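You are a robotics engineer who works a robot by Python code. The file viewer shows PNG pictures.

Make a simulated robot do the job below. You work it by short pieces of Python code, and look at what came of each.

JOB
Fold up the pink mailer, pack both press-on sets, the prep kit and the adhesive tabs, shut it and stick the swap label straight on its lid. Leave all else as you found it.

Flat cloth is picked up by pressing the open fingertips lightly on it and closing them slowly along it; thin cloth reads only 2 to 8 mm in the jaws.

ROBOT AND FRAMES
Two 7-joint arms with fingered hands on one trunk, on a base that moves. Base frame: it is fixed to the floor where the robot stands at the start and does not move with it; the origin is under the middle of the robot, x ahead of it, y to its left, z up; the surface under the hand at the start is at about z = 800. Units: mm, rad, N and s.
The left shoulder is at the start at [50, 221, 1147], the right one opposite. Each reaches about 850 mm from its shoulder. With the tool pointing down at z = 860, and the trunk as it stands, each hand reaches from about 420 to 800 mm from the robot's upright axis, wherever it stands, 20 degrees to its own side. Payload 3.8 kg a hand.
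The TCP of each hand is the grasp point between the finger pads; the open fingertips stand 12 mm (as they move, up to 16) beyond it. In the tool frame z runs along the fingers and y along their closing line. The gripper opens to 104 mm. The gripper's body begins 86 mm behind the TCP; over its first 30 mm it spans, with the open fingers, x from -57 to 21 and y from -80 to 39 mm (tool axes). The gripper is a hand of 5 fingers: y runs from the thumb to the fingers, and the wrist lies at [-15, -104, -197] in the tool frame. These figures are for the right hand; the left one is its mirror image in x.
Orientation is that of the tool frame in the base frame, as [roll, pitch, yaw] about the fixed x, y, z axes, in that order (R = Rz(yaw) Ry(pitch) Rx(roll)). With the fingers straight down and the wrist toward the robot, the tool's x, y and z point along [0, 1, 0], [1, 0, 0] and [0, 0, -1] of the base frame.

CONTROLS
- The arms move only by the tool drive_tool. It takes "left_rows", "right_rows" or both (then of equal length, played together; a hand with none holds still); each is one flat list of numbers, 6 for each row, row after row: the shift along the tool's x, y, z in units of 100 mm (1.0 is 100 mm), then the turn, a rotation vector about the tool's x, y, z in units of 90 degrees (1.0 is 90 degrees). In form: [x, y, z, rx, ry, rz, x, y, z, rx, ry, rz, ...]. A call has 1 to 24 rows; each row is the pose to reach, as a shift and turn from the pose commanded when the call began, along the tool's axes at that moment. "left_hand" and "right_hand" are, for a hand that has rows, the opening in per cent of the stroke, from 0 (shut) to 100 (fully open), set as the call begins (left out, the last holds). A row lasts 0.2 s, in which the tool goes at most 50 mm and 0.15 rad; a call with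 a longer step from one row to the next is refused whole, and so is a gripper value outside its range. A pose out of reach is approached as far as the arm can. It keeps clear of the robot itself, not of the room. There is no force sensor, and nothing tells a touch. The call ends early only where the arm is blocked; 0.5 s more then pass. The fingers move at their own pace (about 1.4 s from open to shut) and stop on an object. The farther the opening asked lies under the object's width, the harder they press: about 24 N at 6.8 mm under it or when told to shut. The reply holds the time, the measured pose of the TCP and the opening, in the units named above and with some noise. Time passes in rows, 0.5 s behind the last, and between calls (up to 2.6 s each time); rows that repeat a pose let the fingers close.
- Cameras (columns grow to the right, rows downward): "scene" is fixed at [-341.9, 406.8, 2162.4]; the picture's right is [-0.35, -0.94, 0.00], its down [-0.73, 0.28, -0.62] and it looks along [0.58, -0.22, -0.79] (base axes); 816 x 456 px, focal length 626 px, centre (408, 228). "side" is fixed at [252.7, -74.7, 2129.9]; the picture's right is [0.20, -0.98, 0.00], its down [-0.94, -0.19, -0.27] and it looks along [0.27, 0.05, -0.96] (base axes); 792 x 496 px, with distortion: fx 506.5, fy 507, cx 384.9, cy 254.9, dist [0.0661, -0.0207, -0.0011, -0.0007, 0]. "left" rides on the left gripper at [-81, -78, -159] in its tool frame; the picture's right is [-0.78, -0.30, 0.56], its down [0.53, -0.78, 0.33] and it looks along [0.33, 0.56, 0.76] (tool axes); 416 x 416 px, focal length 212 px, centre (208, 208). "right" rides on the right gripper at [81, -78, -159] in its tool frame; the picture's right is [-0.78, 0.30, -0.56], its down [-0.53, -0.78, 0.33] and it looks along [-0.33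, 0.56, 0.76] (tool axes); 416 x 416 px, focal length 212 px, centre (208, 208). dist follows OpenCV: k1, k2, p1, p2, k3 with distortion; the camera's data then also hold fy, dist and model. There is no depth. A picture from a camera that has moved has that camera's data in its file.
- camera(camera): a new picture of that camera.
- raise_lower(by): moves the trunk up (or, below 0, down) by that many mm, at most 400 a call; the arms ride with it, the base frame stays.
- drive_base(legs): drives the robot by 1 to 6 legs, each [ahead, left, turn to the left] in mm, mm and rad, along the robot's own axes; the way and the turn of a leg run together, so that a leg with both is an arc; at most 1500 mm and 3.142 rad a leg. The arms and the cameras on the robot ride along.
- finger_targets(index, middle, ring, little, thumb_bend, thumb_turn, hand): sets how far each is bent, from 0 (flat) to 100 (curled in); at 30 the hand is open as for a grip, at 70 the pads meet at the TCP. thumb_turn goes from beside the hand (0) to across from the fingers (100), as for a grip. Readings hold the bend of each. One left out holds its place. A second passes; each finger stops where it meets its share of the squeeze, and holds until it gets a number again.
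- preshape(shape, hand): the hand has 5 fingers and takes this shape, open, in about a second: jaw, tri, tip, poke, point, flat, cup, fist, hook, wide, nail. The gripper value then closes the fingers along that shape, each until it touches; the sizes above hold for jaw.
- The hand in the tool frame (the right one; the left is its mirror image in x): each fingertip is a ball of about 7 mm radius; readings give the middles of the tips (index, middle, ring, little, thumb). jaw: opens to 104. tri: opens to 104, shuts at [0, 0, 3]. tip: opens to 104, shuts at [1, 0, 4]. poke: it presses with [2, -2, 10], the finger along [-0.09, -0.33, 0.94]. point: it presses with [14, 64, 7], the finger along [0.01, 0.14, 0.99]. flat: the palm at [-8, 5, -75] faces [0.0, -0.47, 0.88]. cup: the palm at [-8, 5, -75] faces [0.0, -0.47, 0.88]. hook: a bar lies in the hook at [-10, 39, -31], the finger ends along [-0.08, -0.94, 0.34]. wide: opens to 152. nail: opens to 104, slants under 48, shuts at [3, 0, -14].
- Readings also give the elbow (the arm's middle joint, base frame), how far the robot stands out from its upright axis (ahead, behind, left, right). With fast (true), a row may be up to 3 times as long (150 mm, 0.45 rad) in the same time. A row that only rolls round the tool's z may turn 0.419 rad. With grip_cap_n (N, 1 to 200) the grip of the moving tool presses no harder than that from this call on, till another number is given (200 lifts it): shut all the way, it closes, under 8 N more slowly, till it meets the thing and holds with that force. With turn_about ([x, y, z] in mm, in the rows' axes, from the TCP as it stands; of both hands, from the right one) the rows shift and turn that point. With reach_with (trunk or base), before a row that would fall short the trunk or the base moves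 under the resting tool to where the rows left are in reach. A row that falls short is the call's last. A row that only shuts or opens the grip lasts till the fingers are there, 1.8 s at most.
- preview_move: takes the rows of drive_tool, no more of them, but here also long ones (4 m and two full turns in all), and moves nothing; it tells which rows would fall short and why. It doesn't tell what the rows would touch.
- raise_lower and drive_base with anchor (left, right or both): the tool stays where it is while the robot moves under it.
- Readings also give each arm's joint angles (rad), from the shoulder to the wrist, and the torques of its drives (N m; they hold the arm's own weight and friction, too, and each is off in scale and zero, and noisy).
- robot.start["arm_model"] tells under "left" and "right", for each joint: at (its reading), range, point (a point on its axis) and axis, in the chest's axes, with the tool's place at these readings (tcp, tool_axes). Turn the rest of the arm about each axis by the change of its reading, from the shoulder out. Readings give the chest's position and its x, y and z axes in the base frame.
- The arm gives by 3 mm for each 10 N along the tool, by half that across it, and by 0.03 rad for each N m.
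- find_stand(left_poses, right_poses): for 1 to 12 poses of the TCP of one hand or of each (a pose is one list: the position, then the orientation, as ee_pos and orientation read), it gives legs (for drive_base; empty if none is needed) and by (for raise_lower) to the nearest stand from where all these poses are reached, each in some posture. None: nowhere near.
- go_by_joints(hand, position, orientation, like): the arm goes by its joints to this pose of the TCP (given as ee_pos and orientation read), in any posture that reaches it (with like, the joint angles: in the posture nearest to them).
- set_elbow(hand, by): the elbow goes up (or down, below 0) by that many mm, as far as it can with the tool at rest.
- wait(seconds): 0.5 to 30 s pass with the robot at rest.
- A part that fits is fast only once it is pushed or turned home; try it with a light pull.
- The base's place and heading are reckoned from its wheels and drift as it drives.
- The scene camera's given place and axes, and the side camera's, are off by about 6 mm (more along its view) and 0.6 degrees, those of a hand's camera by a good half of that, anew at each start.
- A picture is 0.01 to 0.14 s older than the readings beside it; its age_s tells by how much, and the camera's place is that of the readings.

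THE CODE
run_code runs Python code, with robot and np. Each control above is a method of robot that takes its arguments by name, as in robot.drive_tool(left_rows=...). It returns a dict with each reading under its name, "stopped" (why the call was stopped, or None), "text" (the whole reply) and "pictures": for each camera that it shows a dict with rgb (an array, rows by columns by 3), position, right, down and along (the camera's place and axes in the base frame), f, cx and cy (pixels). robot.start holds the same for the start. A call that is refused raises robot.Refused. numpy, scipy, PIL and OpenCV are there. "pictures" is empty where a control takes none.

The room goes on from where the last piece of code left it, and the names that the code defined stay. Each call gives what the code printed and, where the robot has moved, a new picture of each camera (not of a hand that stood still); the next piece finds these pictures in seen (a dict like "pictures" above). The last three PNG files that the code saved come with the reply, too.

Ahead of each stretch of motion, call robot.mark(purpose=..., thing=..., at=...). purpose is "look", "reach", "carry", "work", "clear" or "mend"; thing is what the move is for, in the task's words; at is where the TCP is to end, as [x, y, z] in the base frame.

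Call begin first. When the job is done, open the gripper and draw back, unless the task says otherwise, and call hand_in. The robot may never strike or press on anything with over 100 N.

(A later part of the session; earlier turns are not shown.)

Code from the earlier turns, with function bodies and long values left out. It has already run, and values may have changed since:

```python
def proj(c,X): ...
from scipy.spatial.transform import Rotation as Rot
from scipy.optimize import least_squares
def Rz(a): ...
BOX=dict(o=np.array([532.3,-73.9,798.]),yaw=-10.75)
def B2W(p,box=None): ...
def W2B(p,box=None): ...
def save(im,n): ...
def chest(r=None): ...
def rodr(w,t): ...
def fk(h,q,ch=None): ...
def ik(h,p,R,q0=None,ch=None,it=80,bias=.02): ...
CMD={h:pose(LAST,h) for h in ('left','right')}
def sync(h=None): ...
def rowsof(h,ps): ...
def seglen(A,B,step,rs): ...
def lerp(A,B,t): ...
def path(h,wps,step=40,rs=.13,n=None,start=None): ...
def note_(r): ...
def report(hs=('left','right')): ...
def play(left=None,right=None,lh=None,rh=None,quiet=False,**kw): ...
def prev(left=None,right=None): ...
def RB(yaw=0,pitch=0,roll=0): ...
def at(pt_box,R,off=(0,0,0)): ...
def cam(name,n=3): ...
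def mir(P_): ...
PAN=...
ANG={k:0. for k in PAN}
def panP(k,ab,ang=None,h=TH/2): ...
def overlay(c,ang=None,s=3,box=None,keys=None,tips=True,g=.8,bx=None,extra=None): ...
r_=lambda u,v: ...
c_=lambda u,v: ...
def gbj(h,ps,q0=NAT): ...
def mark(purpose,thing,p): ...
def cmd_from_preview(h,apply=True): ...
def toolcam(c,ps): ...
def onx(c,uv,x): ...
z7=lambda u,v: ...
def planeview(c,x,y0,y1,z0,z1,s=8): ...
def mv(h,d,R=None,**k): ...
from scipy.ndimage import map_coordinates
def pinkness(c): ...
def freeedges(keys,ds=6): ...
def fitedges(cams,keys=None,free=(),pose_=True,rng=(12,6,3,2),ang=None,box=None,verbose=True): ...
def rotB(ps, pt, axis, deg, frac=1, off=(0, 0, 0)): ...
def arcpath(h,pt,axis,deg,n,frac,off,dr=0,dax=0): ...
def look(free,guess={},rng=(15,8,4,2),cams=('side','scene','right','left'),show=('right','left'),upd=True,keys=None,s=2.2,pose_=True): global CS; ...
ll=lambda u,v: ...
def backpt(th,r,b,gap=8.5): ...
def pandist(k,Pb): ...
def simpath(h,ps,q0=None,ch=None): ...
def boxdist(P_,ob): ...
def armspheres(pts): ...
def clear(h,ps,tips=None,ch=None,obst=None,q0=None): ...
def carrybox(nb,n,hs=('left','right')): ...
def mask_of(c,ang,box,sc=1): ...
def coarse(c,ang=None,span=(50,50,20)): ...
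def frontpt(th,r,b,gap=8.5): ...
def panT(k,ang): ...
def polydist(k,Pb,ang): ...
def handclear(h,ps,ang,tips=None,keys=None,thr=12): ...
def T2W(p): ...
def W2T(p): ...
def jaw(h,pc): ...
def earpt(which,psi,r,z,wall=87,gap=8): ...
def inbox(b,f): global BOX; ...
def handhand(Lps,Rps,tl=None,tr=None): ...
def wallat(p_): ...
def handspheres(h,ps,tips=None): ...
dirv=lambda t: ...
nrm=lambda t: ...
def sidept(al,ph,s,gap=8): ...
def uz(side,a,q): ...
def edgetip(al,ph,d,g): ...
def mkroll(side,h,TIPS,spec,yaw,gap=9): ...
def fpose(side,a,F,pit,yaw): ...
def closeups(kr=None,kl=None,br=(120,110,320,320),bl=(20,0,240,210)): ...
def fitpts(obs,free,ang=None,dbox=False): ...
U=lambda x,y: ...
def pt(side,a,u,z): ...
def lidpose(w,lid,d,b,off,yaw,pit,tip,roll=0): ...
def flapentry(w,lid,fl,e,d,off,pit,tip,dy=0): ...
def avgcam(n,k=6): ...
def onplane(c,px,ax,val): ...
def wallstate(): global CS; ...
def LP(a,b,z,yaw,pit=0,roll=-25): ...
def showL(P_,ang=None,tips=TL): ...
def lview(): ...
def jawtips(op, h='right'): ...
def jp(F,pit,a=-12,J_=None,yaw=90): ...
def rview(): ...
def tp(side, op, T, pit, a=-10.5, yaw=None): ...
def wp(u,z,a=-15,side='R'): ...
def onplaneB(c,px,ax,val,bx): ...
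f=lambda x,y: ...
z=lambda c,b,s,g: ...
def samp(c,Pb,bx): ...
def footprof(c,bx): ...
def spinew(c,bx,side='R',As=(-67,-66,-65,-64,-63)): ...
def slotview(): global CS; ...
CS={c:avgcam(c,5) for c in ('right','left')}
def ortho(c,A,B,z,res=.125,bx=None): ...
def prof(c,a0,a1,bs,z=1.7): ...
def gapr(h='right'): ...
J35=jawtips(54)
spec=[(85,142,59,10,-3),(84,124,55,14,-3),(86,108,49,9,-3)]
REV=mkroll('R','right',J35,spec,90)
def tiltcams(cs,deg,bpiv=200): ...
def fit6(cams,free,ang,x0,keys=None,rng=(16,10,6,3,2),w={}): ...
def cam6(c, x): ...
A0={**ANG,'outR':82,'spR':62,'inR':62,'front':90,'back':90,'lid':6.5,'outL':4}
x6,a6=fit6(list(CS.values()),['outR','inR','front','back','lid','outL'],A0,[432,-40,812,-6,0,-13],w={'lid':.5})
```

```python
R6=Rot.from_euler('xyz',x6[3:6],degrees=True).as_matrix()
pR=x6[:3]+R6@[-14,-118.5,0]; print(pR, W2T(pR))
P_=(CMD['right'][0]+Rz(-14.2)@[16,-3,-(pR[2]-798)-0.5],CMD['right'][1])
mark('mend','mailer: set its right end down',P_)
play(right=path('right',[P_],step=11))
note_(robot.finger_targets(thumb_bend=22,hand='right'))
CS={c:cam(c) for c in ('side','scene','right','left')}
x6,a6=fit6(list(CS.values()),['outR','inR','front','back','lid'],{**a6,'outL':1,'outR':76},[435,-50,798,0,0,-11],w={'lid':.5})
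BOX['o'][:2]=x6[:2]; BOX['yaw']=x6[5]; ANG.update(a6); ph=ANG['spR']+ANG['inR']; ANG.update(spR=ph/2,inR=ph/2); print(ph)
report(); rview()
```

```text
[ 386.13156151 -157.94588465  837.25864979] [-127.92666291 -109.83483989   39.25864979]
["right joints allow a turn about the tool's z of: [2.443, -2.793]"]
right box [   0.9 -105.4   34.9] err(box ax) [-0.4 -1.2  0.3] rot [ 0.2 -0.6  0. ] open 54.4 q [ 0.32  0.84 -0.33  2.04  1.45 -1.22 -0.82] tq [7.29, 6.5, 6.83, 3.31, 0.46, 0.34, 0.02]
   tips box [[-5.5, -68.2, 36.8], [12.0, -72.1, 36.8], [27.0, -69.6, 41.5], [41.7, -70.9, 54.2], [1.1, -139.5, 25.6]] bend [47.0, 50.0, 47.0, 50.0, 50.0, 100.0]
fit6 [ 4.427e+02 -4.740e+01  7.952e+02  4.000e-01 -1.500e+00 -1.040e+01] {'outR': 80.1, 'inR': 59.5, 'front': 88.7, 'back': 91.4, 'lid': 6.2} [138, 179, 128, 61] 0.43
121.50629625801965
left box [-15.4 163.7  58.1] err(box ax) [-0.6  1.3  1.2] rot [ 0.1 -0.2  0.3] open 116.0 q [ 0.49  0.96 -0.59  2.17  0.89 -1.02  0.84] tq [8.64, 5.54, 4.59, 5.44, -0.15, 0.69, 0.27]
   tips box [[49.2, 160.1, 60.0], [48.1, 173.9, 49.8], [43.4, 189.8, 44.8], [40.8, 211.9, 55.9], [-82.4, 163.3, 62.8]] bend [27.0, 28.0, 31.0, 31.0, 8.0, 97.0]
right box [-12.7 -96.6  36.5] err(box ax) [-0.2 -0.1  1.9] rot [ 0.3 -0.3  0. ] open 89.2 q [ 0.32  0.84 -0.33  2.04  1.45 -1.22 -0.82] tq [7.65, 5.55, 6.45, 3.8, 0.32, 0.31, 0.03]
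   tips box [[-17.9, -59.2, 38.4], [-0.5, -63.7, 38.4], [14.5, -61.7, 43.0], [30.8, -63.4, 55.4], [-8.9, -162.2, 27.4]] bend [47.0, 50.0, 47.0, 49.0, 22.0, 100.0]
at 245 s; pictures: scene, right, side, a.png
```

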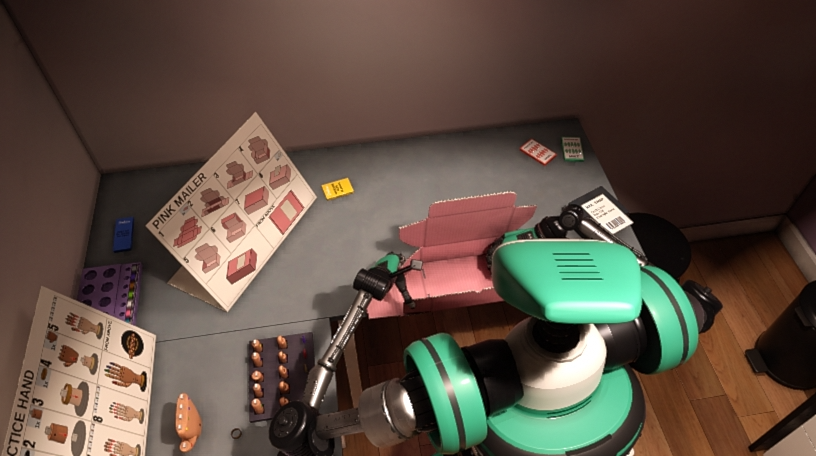

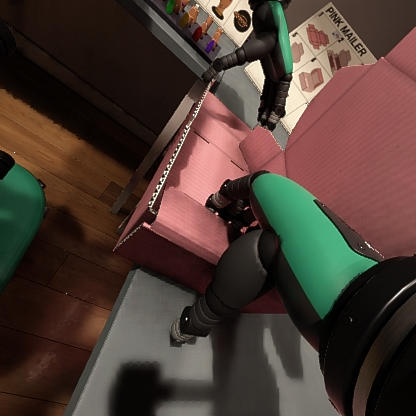

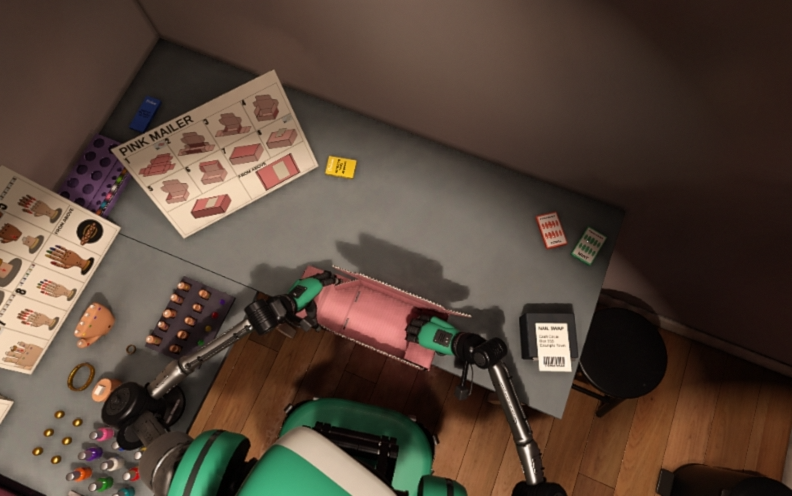

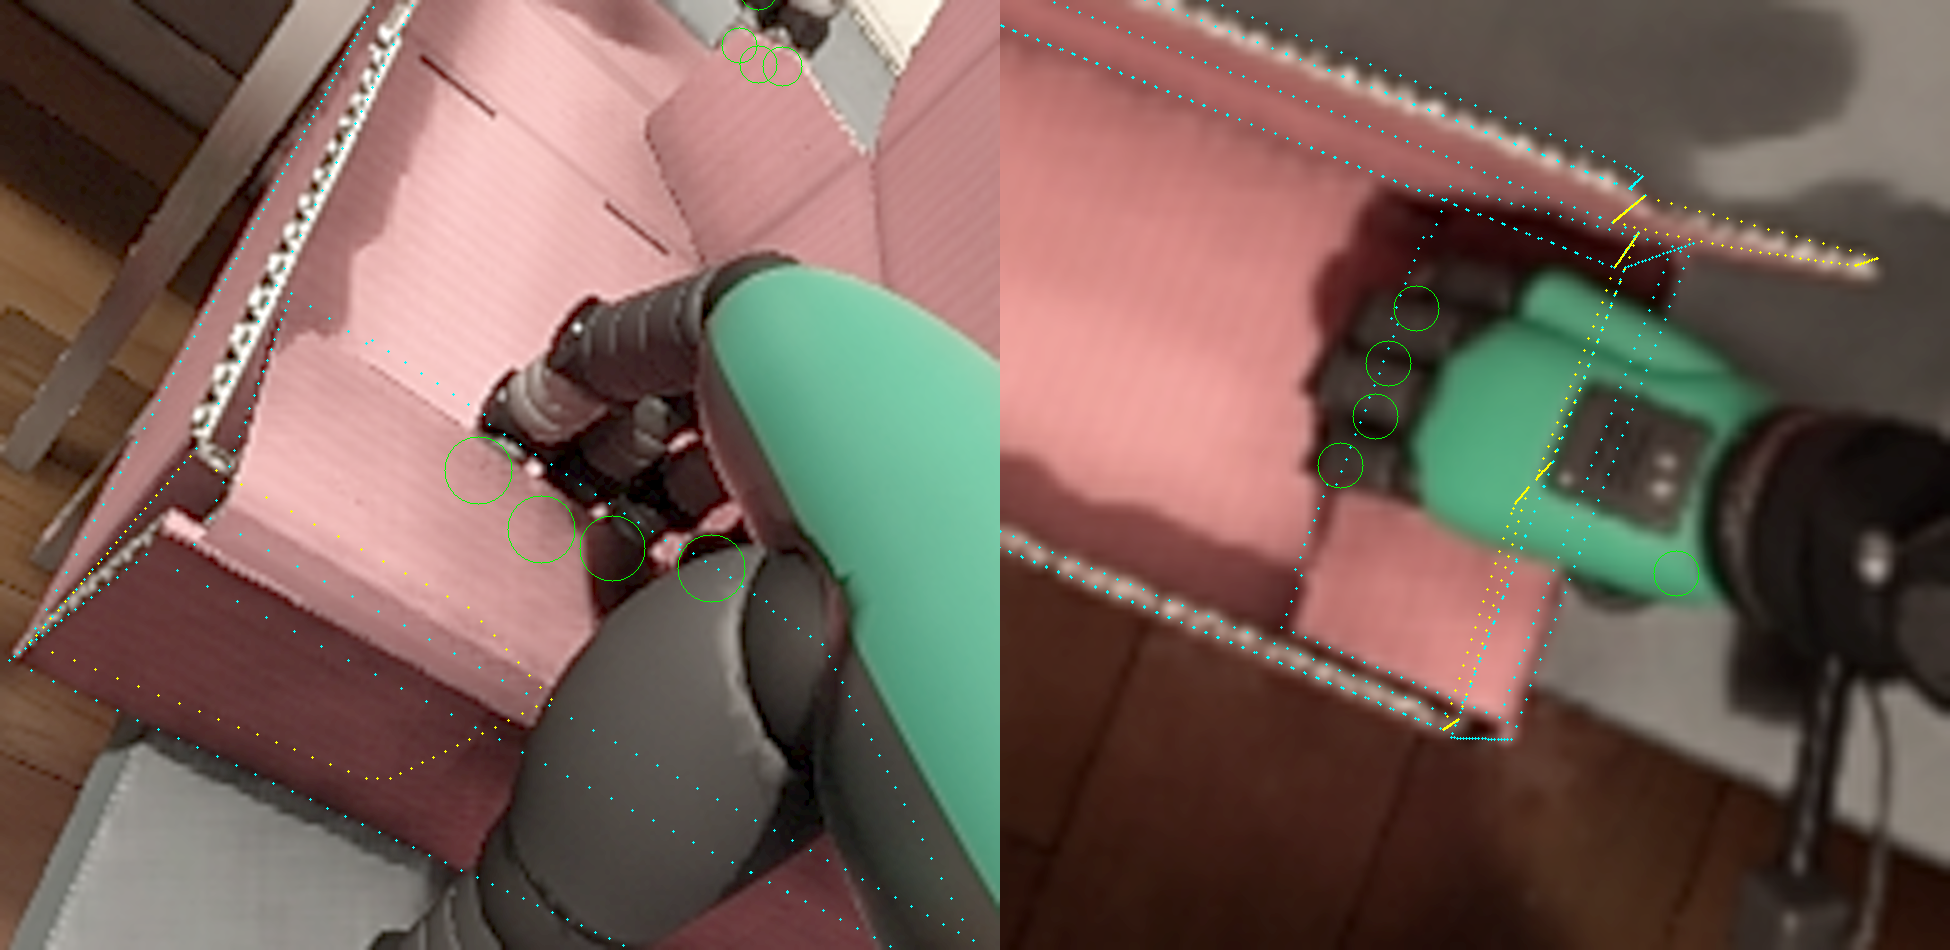

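```python
look(['front','back','lid','outR','inR'],show=None,rng=(6,4,2))
J65=jawtips(100)
def tcpP(u,z,pit,a=-14,side='R'): return at(uz(side,a,(u,z)),RB(90 if side=='R' else -90,pit))
W_=[tcpP(20,42,10),tcpP(14,80,22),tcpP(-12,114,34),tcpP(-62,114,35),tcpP(-74,100,35)]
A2={**ANG,'outR':50,'spR':37,'inR':37}
for P_ in W_:
    tb=W2B(P_[0]+J65@P_[1].T); tb[:,1]=118.5-abs(tb[:,1]); print(tb[[1,4]].round(0).tolist(),handclear('right',P_,A2,J65,thr=16))
clear('right',path('right',W_),tips=J65)
mark('mend','right inner wall: take the pinch higher',W_[-1])
play(right=path('right',[W_[0]+(4,)]+W_[1:],step=26),rh=65)
ANG.update(outR=50,spR=38,inR=38)
look(['front','back','lid','outR','inR'],show=None,rng=(12,8,4,2)); ph=ANG['spR']+ANG['inR']; ANG.update(spR=ph/2,inR=ph/2); print(ph)
save(np.hstack([overlay(CS['right'],s=2.2,g=.6),overlay(CS['left'],s=2.2,g=.7)]),'a.png')
```

```text
fit [441.1 -48.  798. ] -10.66 {'front': np.float64(87.8), 'back': np.float64(92.4), 'lid': np.float64(6.5), 'outR': np.float64(81.0), 'inR': np.float64(63.0)} n [141, 178, 125, 64] med 0.37
[[-3.0, 77.0, 48.0], [-14.0, -37.0, 29.0]] {'outR': (-2.5, 39), 'spR': (4.7, 39), 'inR': (-8.4, 41)}
[[-3.0, 69.0, 98.0], [-14.0, -39.0, 56.0]] {'lid': (13.1, 37), 'outR': (-3.8, 38), 'spR': (-1.0, 38), 'inR': (-6.9, 39), 'flR': (13.2, 37)}
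[[-3.0, 38.0, 143.0], [-14.0, -59.0, 79.0]] {'spR': (10.0, 38), 'inR': (9.0, 38), 'flR': (13.0, 8)}
[[-3.0, -13.0, 144.0], [-14.0, -108.0, 78.0]] {'inR': (12.3, 18)}
[[-3.0, -25.0, 130.0], [-14.0, -120.0, 64.0]] {'inR': (8.6, 23)}
right n 6 ikerr 0.0 q [-0.05  0.84  0.22  1.9   2.08 -1.37 -1.29] elbow [  44. -443.  955.] min elbow z 949 {('table', 'hand'): (31, 0, 38)}
["right joints allow a turn about the tool's z of: [3.665, -2.269]"]
right box [ -14.7 -192.5   99.3] err(box ax) [-0.7 -0.  -0.7] rot [ 0.2 -0.3 -0. ] open 96.6 q [-0.04  0.81  0.24  1.9   2.05 -1.39 -1.28] tq [6.06, 8.94, 6.47, 4.21, 1.1, 0.24, 0.01]
   tips box [[-21.0, -144.3, 128.2], [-3.7, -144.4, 127.8], [12.0, -145.9, 132.7], [27.6, -157.5, 146.6], [-14.5, -238.5, 64.4]] bend [32.0, 32.0, 32.0, 32.0, 33.0, 98.0]
fit [440.8 -48.4 798. ] -10.66 {'front': np.float64(86.2), 'back': np.float64(93.3), 'lid': np.float64(5.2), 'outR': np.float64(63.7), 'inR': np.float64(47.6)} n [140, 179, 155, 65] med 0.36
85.62408080967391
at 247 s; pictures: scene, right, side, a.png
```

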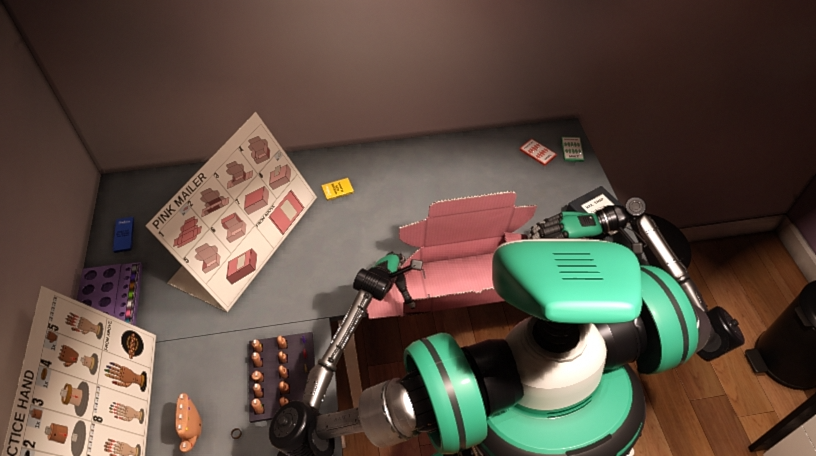

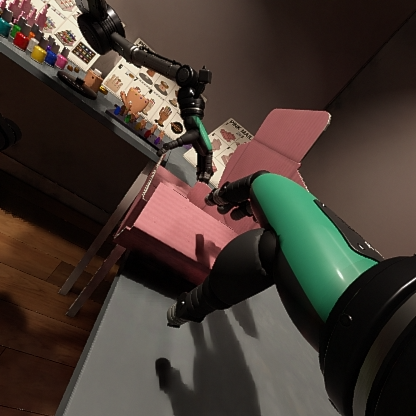

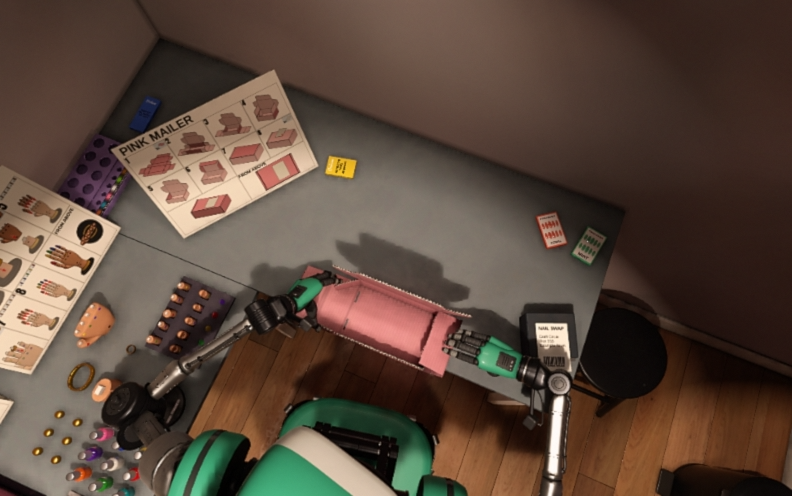

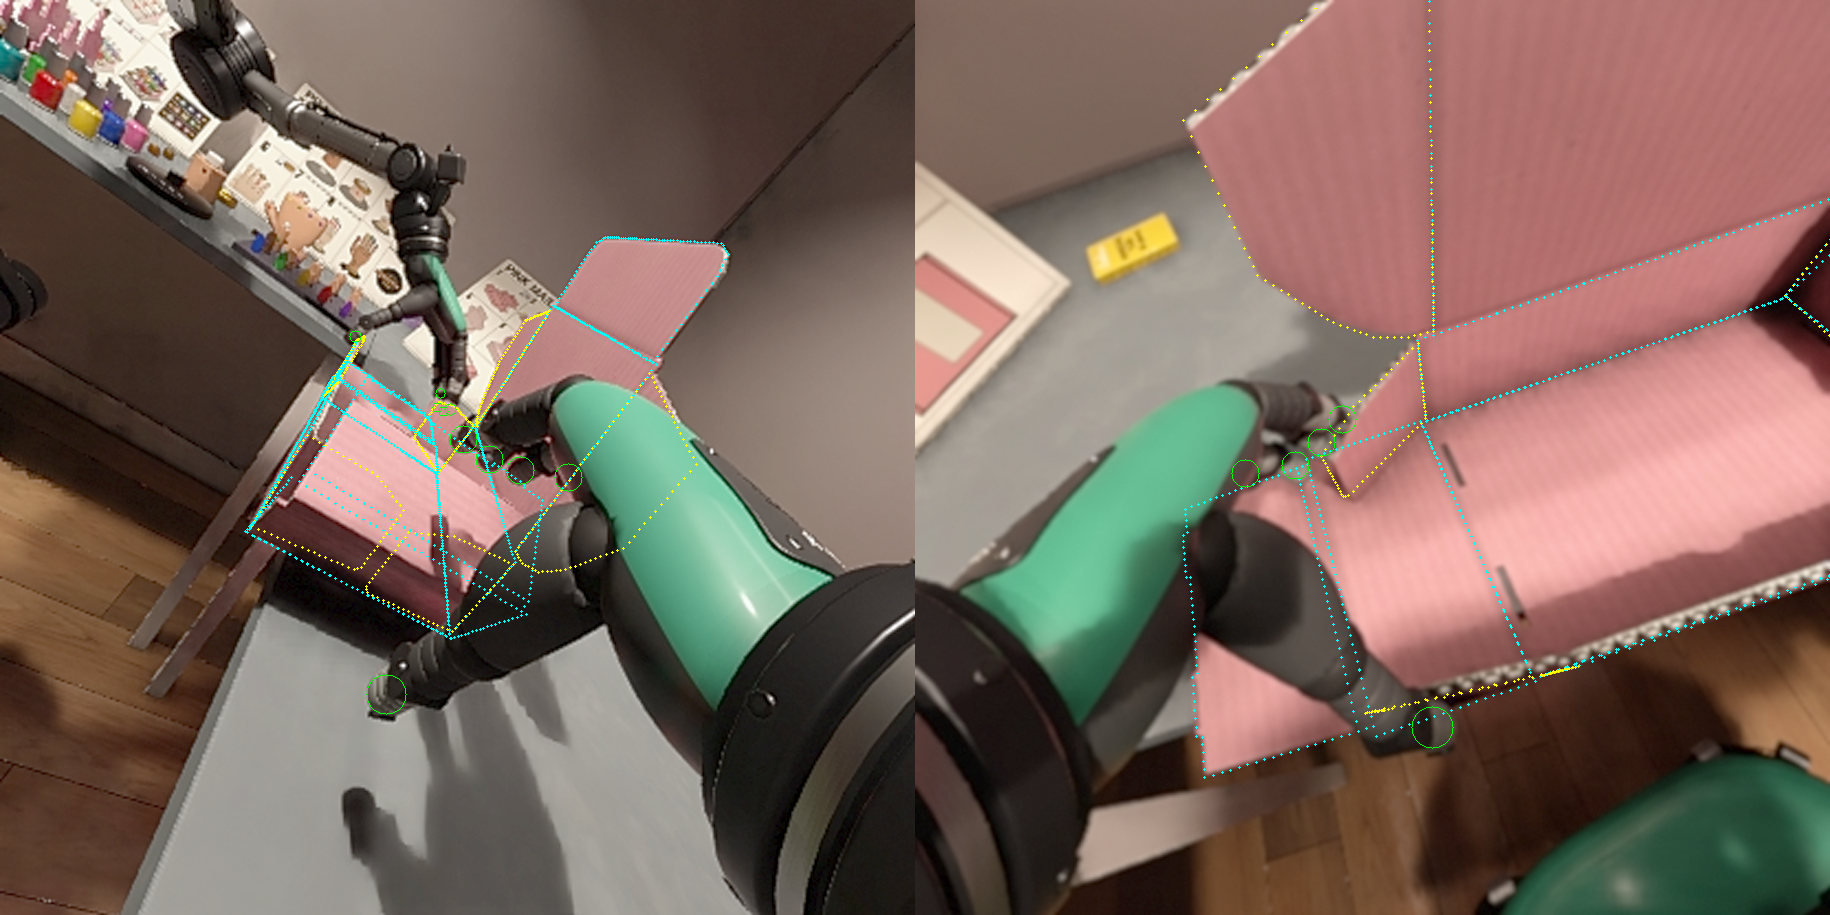

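```python
ANG.update(outR=50,spR=50,inR=50,front=88,back=92,lid=6.3)
x6,a6=fit6(list(CS.values()),['outR','inR','front','back','lid','feL','beL'],ANG,[*BOX['o'],0,0,BOX['yaw']],rng=(8,5,3,2),w={'lid':.5})
nb,na=fitedges(list(CS.values()),free=['outR','inR','front','back'],ang={**a6,'lid':6.3},rng=(6,3,2)); BOX.update(nb); ANG.update(na); ph=ANG['spR']+ANG['inR']; ANG.update(spR=ph/2,inR=ph/2); print(ph)
save(np.hstack([overlay(CS['right'],s=5,box=(90,150,290,340),g=.55,keys=['outR','spR','inR','front','feR','beR']),overlay(CS['side'],s=950/110,box=(380,285,490,395),g=.8)[:950]]),'a.png')
J34=np.array([[6,33.5,3.7],[-10.5,33.5,4.1],[-27,34,0],[-42.5,36,-12],[0,-34,3.5]])
spec=[(50,ph-8,42,35,-5),(52,ph,42,35,-5),(68,ph,42,33,-5),(82,ph,42,27,-5),(89,ph+3,42,17,-5)]
ROLL=mkroll('R','right',J34,spec,90)
```

```text
fit6 [ 4.419e+02 -4.770e+01  7.970e+02  2.000e-01 -1.400e+00 -1.050e+01] {'outR': 60.1, 'inR': 38.3, 'front': 87.1, 'back': 92.2, 'lid': 5.0, 'feL': 8.3, 'beL': 36.4} [141, 186, 163, 70] 0.35
fit [440.7 -48.1 798. ] -10.66 {'outR': np.float64(62.8), 'inR': np.float64(35.5), 'front': np.float64(86.3), 'back': np.float64(92.5)} n [141, 185, 162, 70] med 0.35
85.49141458766577
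50 77.49141458766577 F [ -5. -29. 103.] T [-16. -85.  65.] {'inR': (0.1, 23)}
52 85.49141458766577 F [ -5. -20. 101.] T [-16. -75.  63.] {'outR': (21.4, 38), 'spR': (21.4, 38), 'inR': (0.1, 23), 'flR': (24.5, 8)}
68 85.49141458766577 F [ -5.   9. 102.] T [-15. -48.  66.] {'feR': (24.2, 18), 'outR': (12.1, 38), 'spR': (12.1, 38), 'inR': (0.1, 23), 'flR': (19.7, 8)}
82 85.49141458766577 F [-5. 33. 97.] T [-16. -28.  67.] {'lid': (15.9, 8), 'feR': (24.9, 38), 'outR': (9.1, 38), 'spR': (9.5, 38), 'inR': (0.1, 23), 'flR': (15.5, 8)}
89 88.49141458766577 F [-5. 45. 90.] T [-16. -20.  71.] {'lid': (13.9, 37), 'feR': (17.5, 38), 'beR': (24.8, 38), 'outR': (9.4, 38), 'spR': (9.6, 38), 'inR': (0.1, 23), 'flR': (14.9, 37)}
at 247 s; pictures: a.png
```

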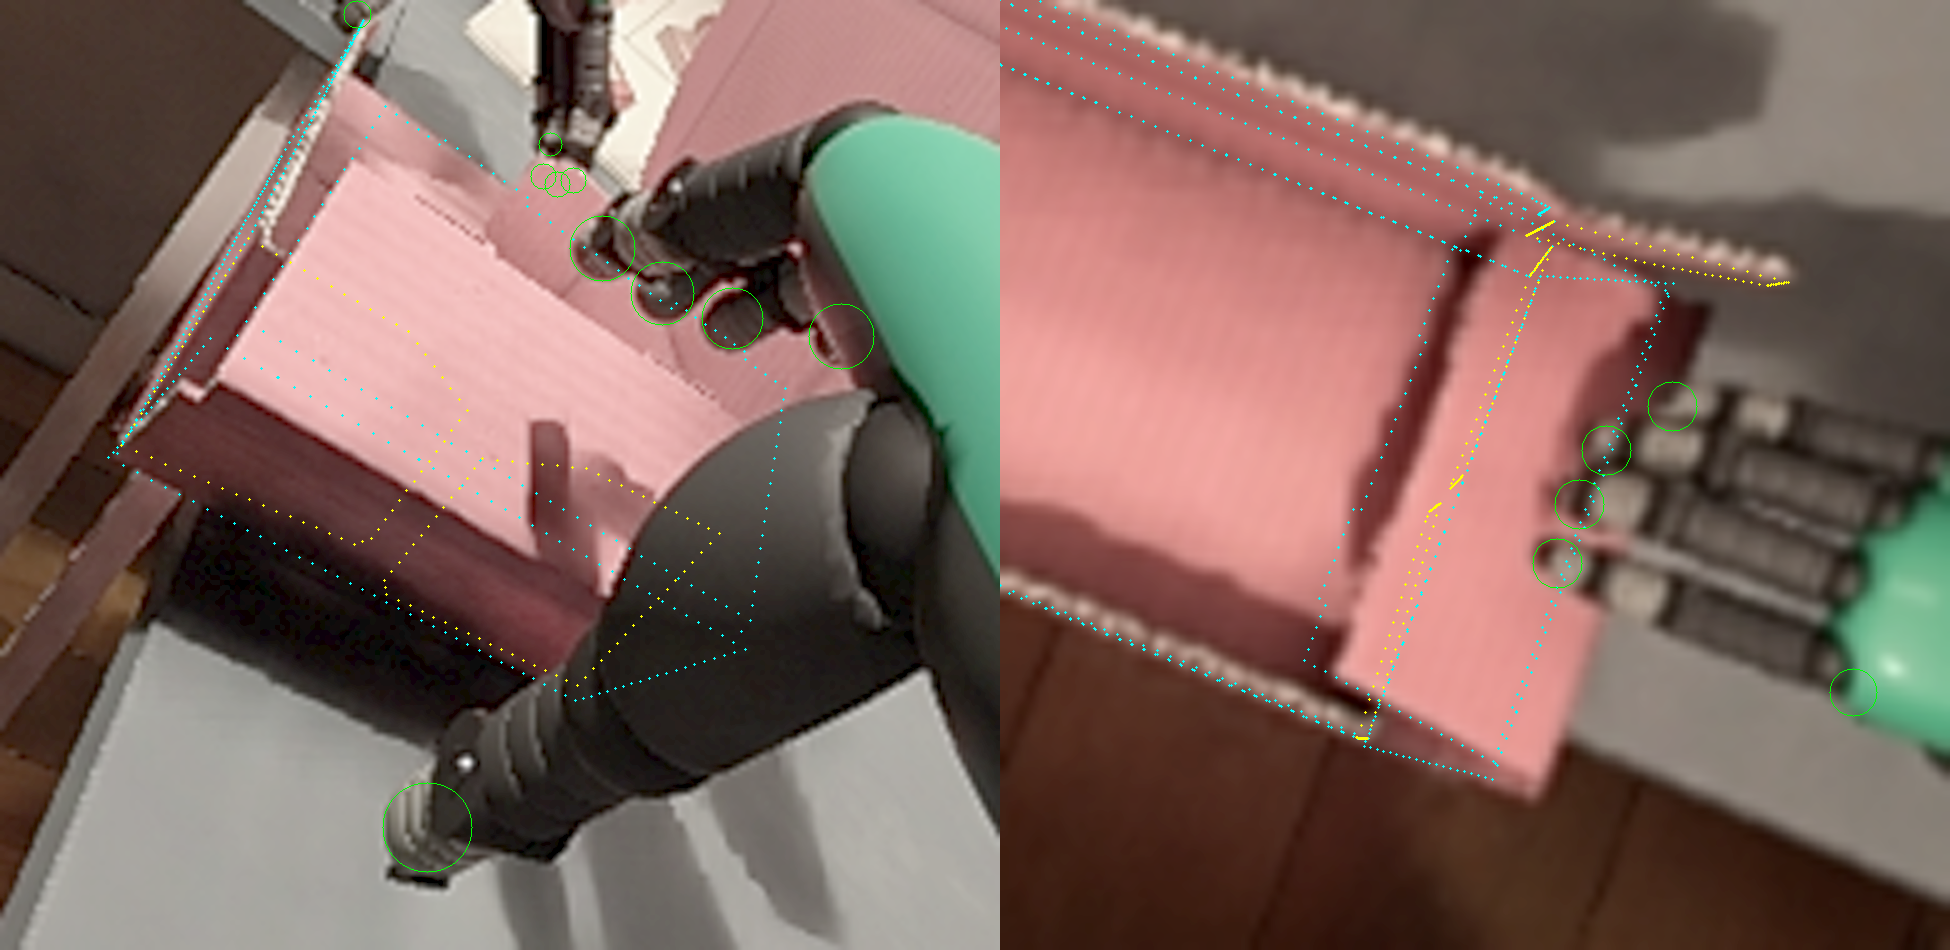

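```python
ANG.update(outR=50,spR=52,inR=52)
save(np.hstack([overlay(CS['right'],s=5,box=(90,150,290,340),g=.55,keys=['outR','spR','inR']),overlay(CS['side'],s=950/110,box=(380,285,490,395),g=.8)[:950]]),'a.png')
def thumbpt(al,r=62,gap=8.5): return np.array([0,1.])+r*dirv(al)+gap*nrm(al)
UP=[]
for al,pit,g_ in ((50,41,22),(52,41,9),(62,36,8.5),(75,26,8.5),(89,13,8.5)):
    P_=tp('R',52,thumbpt(al,62,g_),pit,a=-5); UP.append(P_)
    tb=W2B(P_[0]+J34@P_[1].T); tb[:,1]=118.5-abs(tb[:,1]); print(al,tb[[1,4]].round(0).tolist(),handclear('right',P_,{**ANG,'outR':al},J34,thr=14))
clear('right',path('right',UP),tips=J34); print(W2B(CMD['right'][0]),W2B(UP[0][0]))
```

```text
50 [[-6.0, -5.0, 78.0], [-16.0, -57.0, 34.0]] {'feR': (6.4, 18), 'beR': (13.9, 28), 'outR': (12.9, 38), 'inR': (-8.1, 28)}
52 [[-6.0, 6.0, 88.0], [-16.0, -45.0, 44.0]] {'feR': (10.6, 18), 'outR': (-0.1, 38), 'spR': (4.6, 39), 'inR': (-8.6, 23)}
62 [[-6.0, 18.0, 91.0], [-16.0, -37.0, 52.0]] {'outR': (-0.6, 38), 'spR': (5.2, 38), 'inR': (-2.9, 23)}
75 [[-5.0, 37.0, 88.0], [-16.0, -24.0, 59.0]] {'outR': (-0.5, 38), 'spR': (5.2, 38), 'inR': (0.4, 23)}
89 [[-5.0, 56.0, 77.0], [-16.0, -10.0, 63.0]] {'feR': (6.8, 38), 'outR': (-0.5, 38), 'spR': (5.2, 38), 'inR': (1.5, 23)}
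right n 6 ikerr 0.0 q [ 0.33  0.87 -0.27  2.08  1.57 -1.25 -0.82] elbow [ 115. -440.  962.] min elbow z 922 {('label', 'hand'): (42, 1, 15), ('table', 'hand'): (37, 1, 38)}
[ -13.72413346 -192.38727655  100.        ] [ -16.         -151.84189042   59.30091858]
at 247 s; pictures: a.png
```

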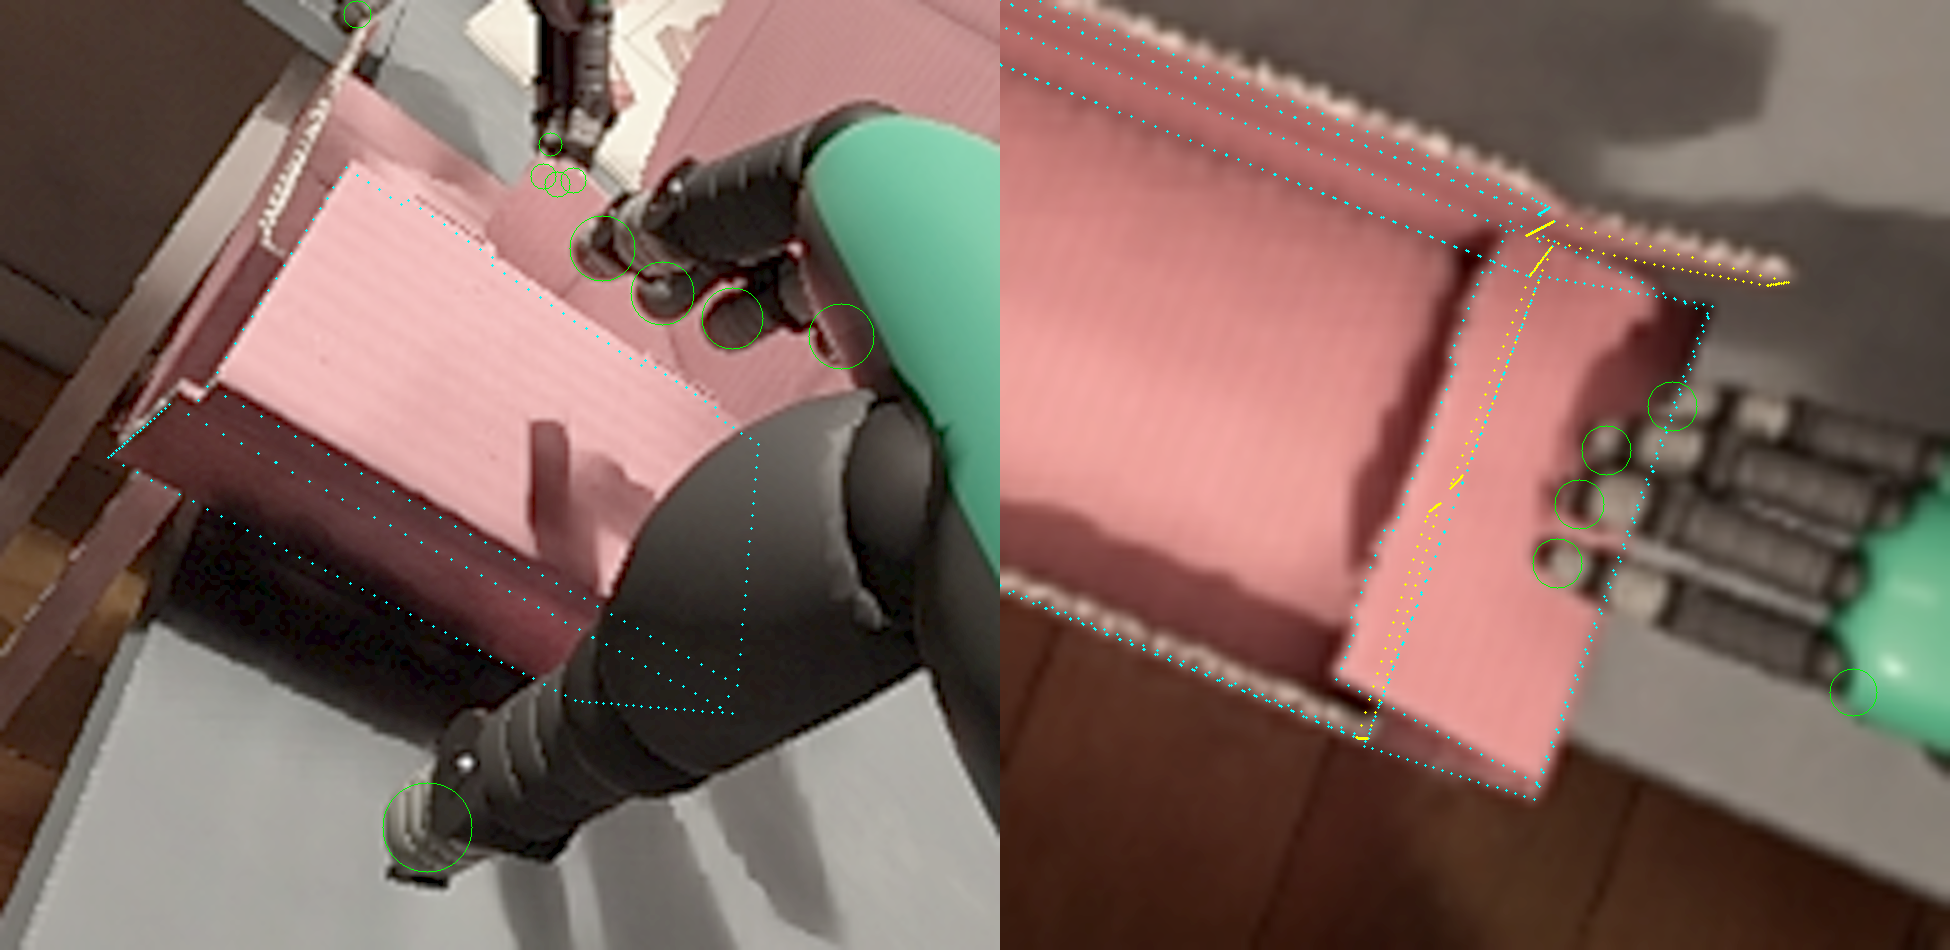

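```python
UP[0]=tp('R',52,(-69,45),41,a=-5)
mark('work','right side wall of the mailer',UP[-1])
play(right=path('right',[UP[0]+(22,)]+UP[1:],step=12),left=mv('left',(4,0,0),n=3),rh=34)
play(right=path('right',[tp('R',38,(-11,63),8,a=-5)],n=2),rh=25)
ANG.update(outR=88,spR=60,inR=60); wallstate(); rview(); gapr()
```

```text
["left joints allow a turn about the tool's z of: [3.491, -2.269]", "right joints allow a turn about the tool's z of: [2.094, -2.793]"]
left box [ -9.5 163.2  57.7] err(box ax) [ 0.2 -0.1  0.8] rot [ 0.1 -0.2  0.3] open 116.0 q [ 0.5   0.94 -0.59  2.15  0.89 -1.03  0.83] tq [9.49, 5.35, 4.12, 6.43, 0.0, 1.0, 0.31]
   tips box [[55.0, 160.1, 59.2], [54.0, 173.7, 49.4], [49.3, 189.6, 44.4], [46.5, 211.7, 55.5], [-76.4, 162.5, 62.4]] bend [27.0, 28.0, 31.0, 31.0, 8.0, 97.0]
right box [-16.  -95.8  72.1] err(box ax) [ 0.  -0.1 -1.8] rot [-0.2 -0.1  0.1] open 36.9 q [ 0.33  0.86 -0.26  2.08  1.56 -1.26 -0.82] tq [7.62, 5.59, 7.32, 4.51, 1.01, 0.96, -0.11]
   tips box [[-22.2, -75.1, 74.7], [-4.7, -70.3, 75.7], [10.2, -68.5, 78.4], [26.1, -69.3, 90.1], [-18.3, -109.5, 69.1]] bend [60.0, 57.0, 54.0, 54.0, 60.0, 100.0]
["right joints allow a turn about the tool's z of: [1.92, -2.793]"]
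right box [ -16.3 -104.    70.7] err(box ax) [-0.3 -0.8  0.5] rot [-0.   0.1  0.2] open 36.0 q [ 0.38  0.88 -0.3   2.09  1.51 -1.3  -0.76] tq [7.72, 6.45, 6.34, 3.44, 0.3, 0.25, -0.05]
   tips box [[-23.5, -80.7, 71.5], [-5.6, -79.3, 71.4], [10.2, -79.0, 73.2], [25.8, -79.0, 86.6], [-16.2, -125.1, 66.5]] bend [59.0, 58.0, 56.0, 56.0, 57.0, 100.0]
fit [442.  -34.3 798. ] -13.03 {'outR': np.float64(82.8), 'inR': np.float64(71.2), 'front': np.float64(86.7), 'back': np.float64(92.0), 'lid': np.float64(6.2)} n [142, 176, 106, 60] med 0.36
phi 131.2
gaps [30.3 31.6 32.1] open 36.0
at 250 s; pictures: scene, right, left, side, a.png
```

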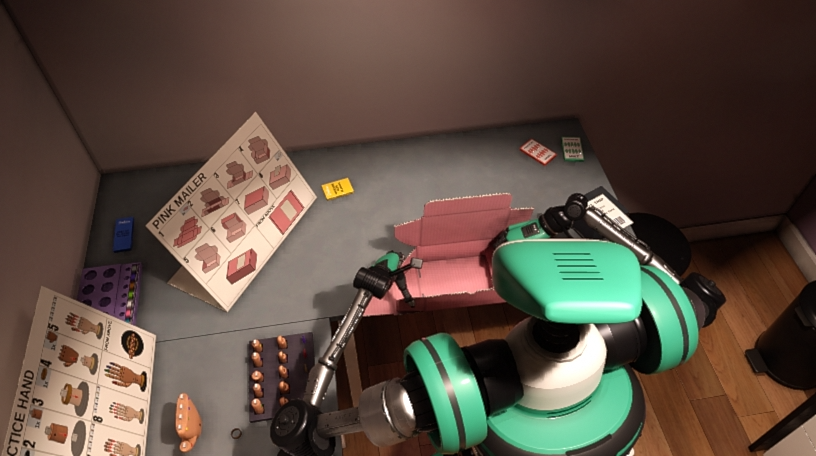

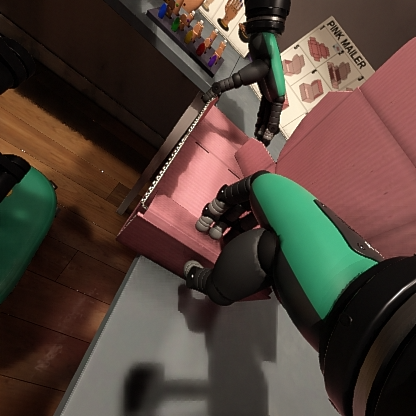

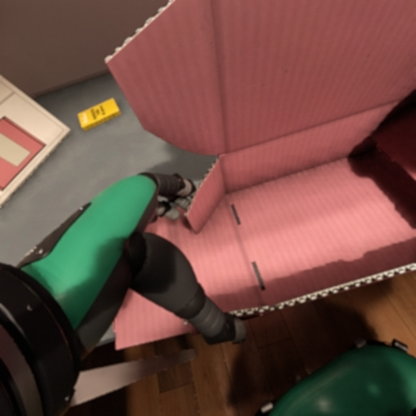

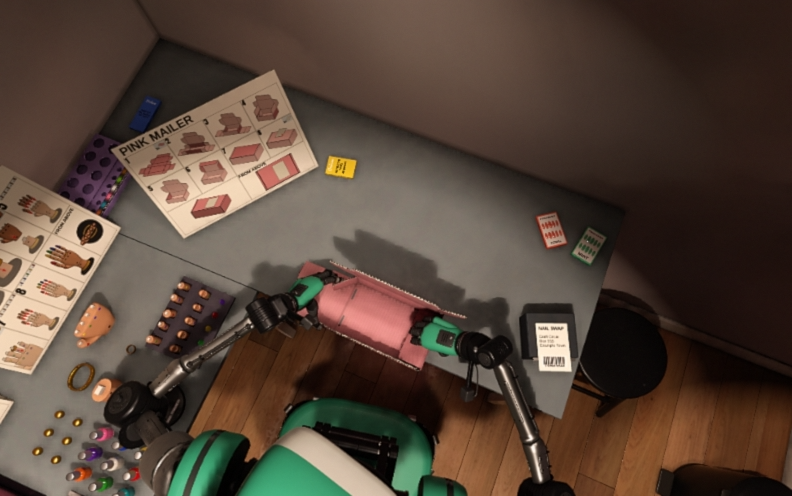

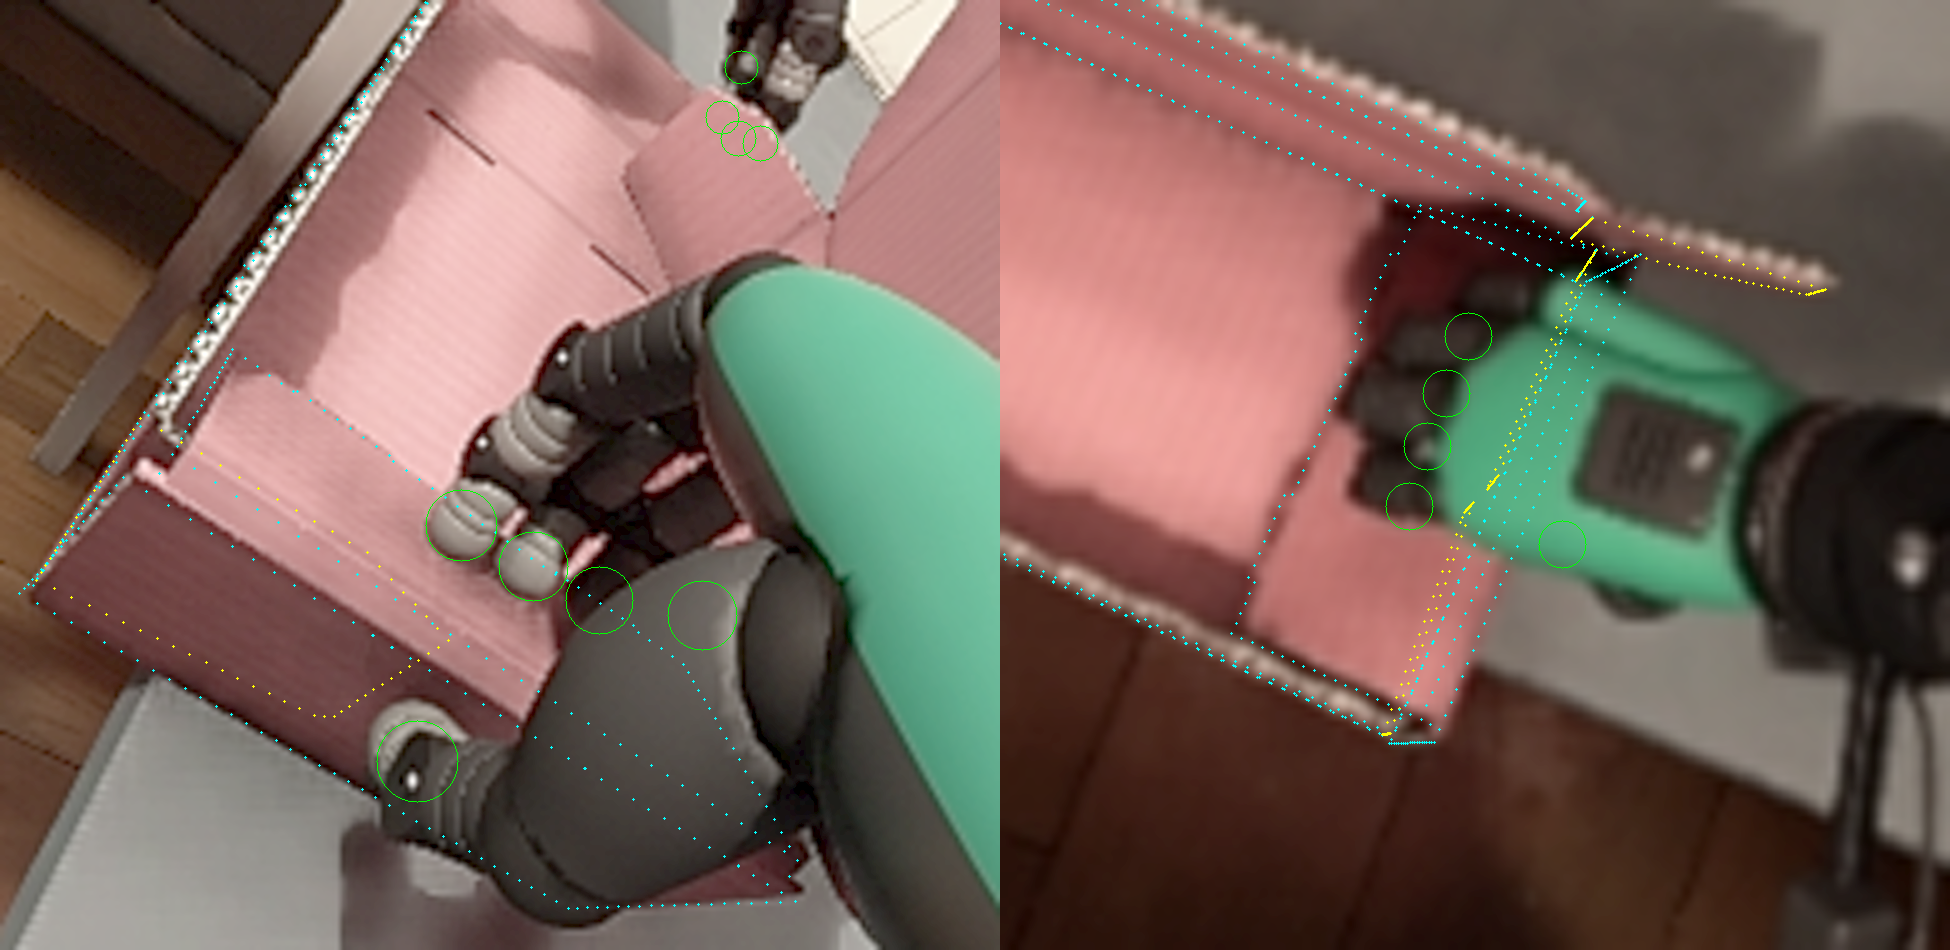

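```python
report(['right'])
play(right=path('right',[tp('R',24,(-12,62),3,a=-5)],n=2),left=mv('left',(1,0,0),n=1),rh=18,lh=76,quiet=True)
play(right=path('right',[tp('R',12,(-9,61),0,a=-5)],n=2)+[tp('R',12,(-9,61),0,a=-5)],rh=11.3)
gapr(); CS={c:avgcam(c,3) for c in ('side','scene','right','left')}
ANG.update(outR=88,spR=80,inR=82)
x6,a6=fit6(list(CS.values()),['outR','inR','front','back'],ANG,[*BOX['o'],0,0,BOX['yaw']],rng=(8,5,3,2))
nb,na=fitedges(list(CS.values()),free=['outR','inR','front','back'],rng=(6,3,2)); BOX.update(nb); ANG.update(na)
save(np.hstack([overlay(CS['right'],s=6,box=(110,150,270,309),g=.55,keys=['outR','spR','inR','front']),overlay(CS['left'],s=9,box=(316,100,416,206),g=.4,keys=['base','inR'],tips=False)[:954]]),'a.png')
```

```text
right box [ -10.1 -118.3   70.7] err(box ax) [-0.3 -0.8  0.5] rot [-0.   0.1  0.2] open 36.0 q [ 0.38  0.88 -0.3   2.09  1.51 -1.3  -0.76] tq [7.72, 6.45, 6.34, 3.44, 0.3, 0.25, -0.05]
   tips box [[-18.2, -95.4, 71.5], [-0.4, -93.2, 71.4], [15.4, -92.3, 73.2], [30.9, -91.6, 86.6], [-9.1, -139.4, 66.5]] bend [59.0, 58.0, 56.0, 56.0, 57.0, 100.0]
["left joints allow a turn about the tool's z of: [3.491, -2.269]", "right joints allow a turn about the tool's z of: [1.745, -2.967]"]
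["right joints allow a turn about the tool's z of: [1.745, -2.967]"]
right box [ -15.2 -113.8   65. ] err(box ax) [ 0.8 -0.3  0.5] rot [-0.  -0.2 -0. ] open 16.4 q [ 0.46  0.87 -0.41  2.13  1.35 -1.37 -0.6 ] tq [8.14, 5.03, 7.24, 3.79, 0.7, 0.87, -0.1]
   tips box [[-21.5, -100.0, 61.6], [-3.9, -99.6, 61.9], [11.1, -101.0, 65.1], [27.2, -98.9, 76.7], [-16.2, -121.6, 64.3]] bend [65.0, 66.0, 65.0, 65.0, 65.0, 100.0]
gaps [7.2 7.6 6.2] open 16.4
fit6 [ 4.447e+02 -3.390e+01  7.967e+02  1.000e-01 -0.000e+00 -1.580e+01] {'outR': 86.2, 'inR': 82.8, 'front': 83.9, 'back': 92.3} [142, 175, 99, 58] 0.41
fit [442.8 -34.8 798. ] -15.2 {'outR': np.float64(88.4), 'inR': np.float64(82.3), 'front': np.float64(85.5), 'back': np.float64(92.1)} n [108, 155, 83, 41] med 0.34
at 253 s; pictures: scene, right, side, a.png
```

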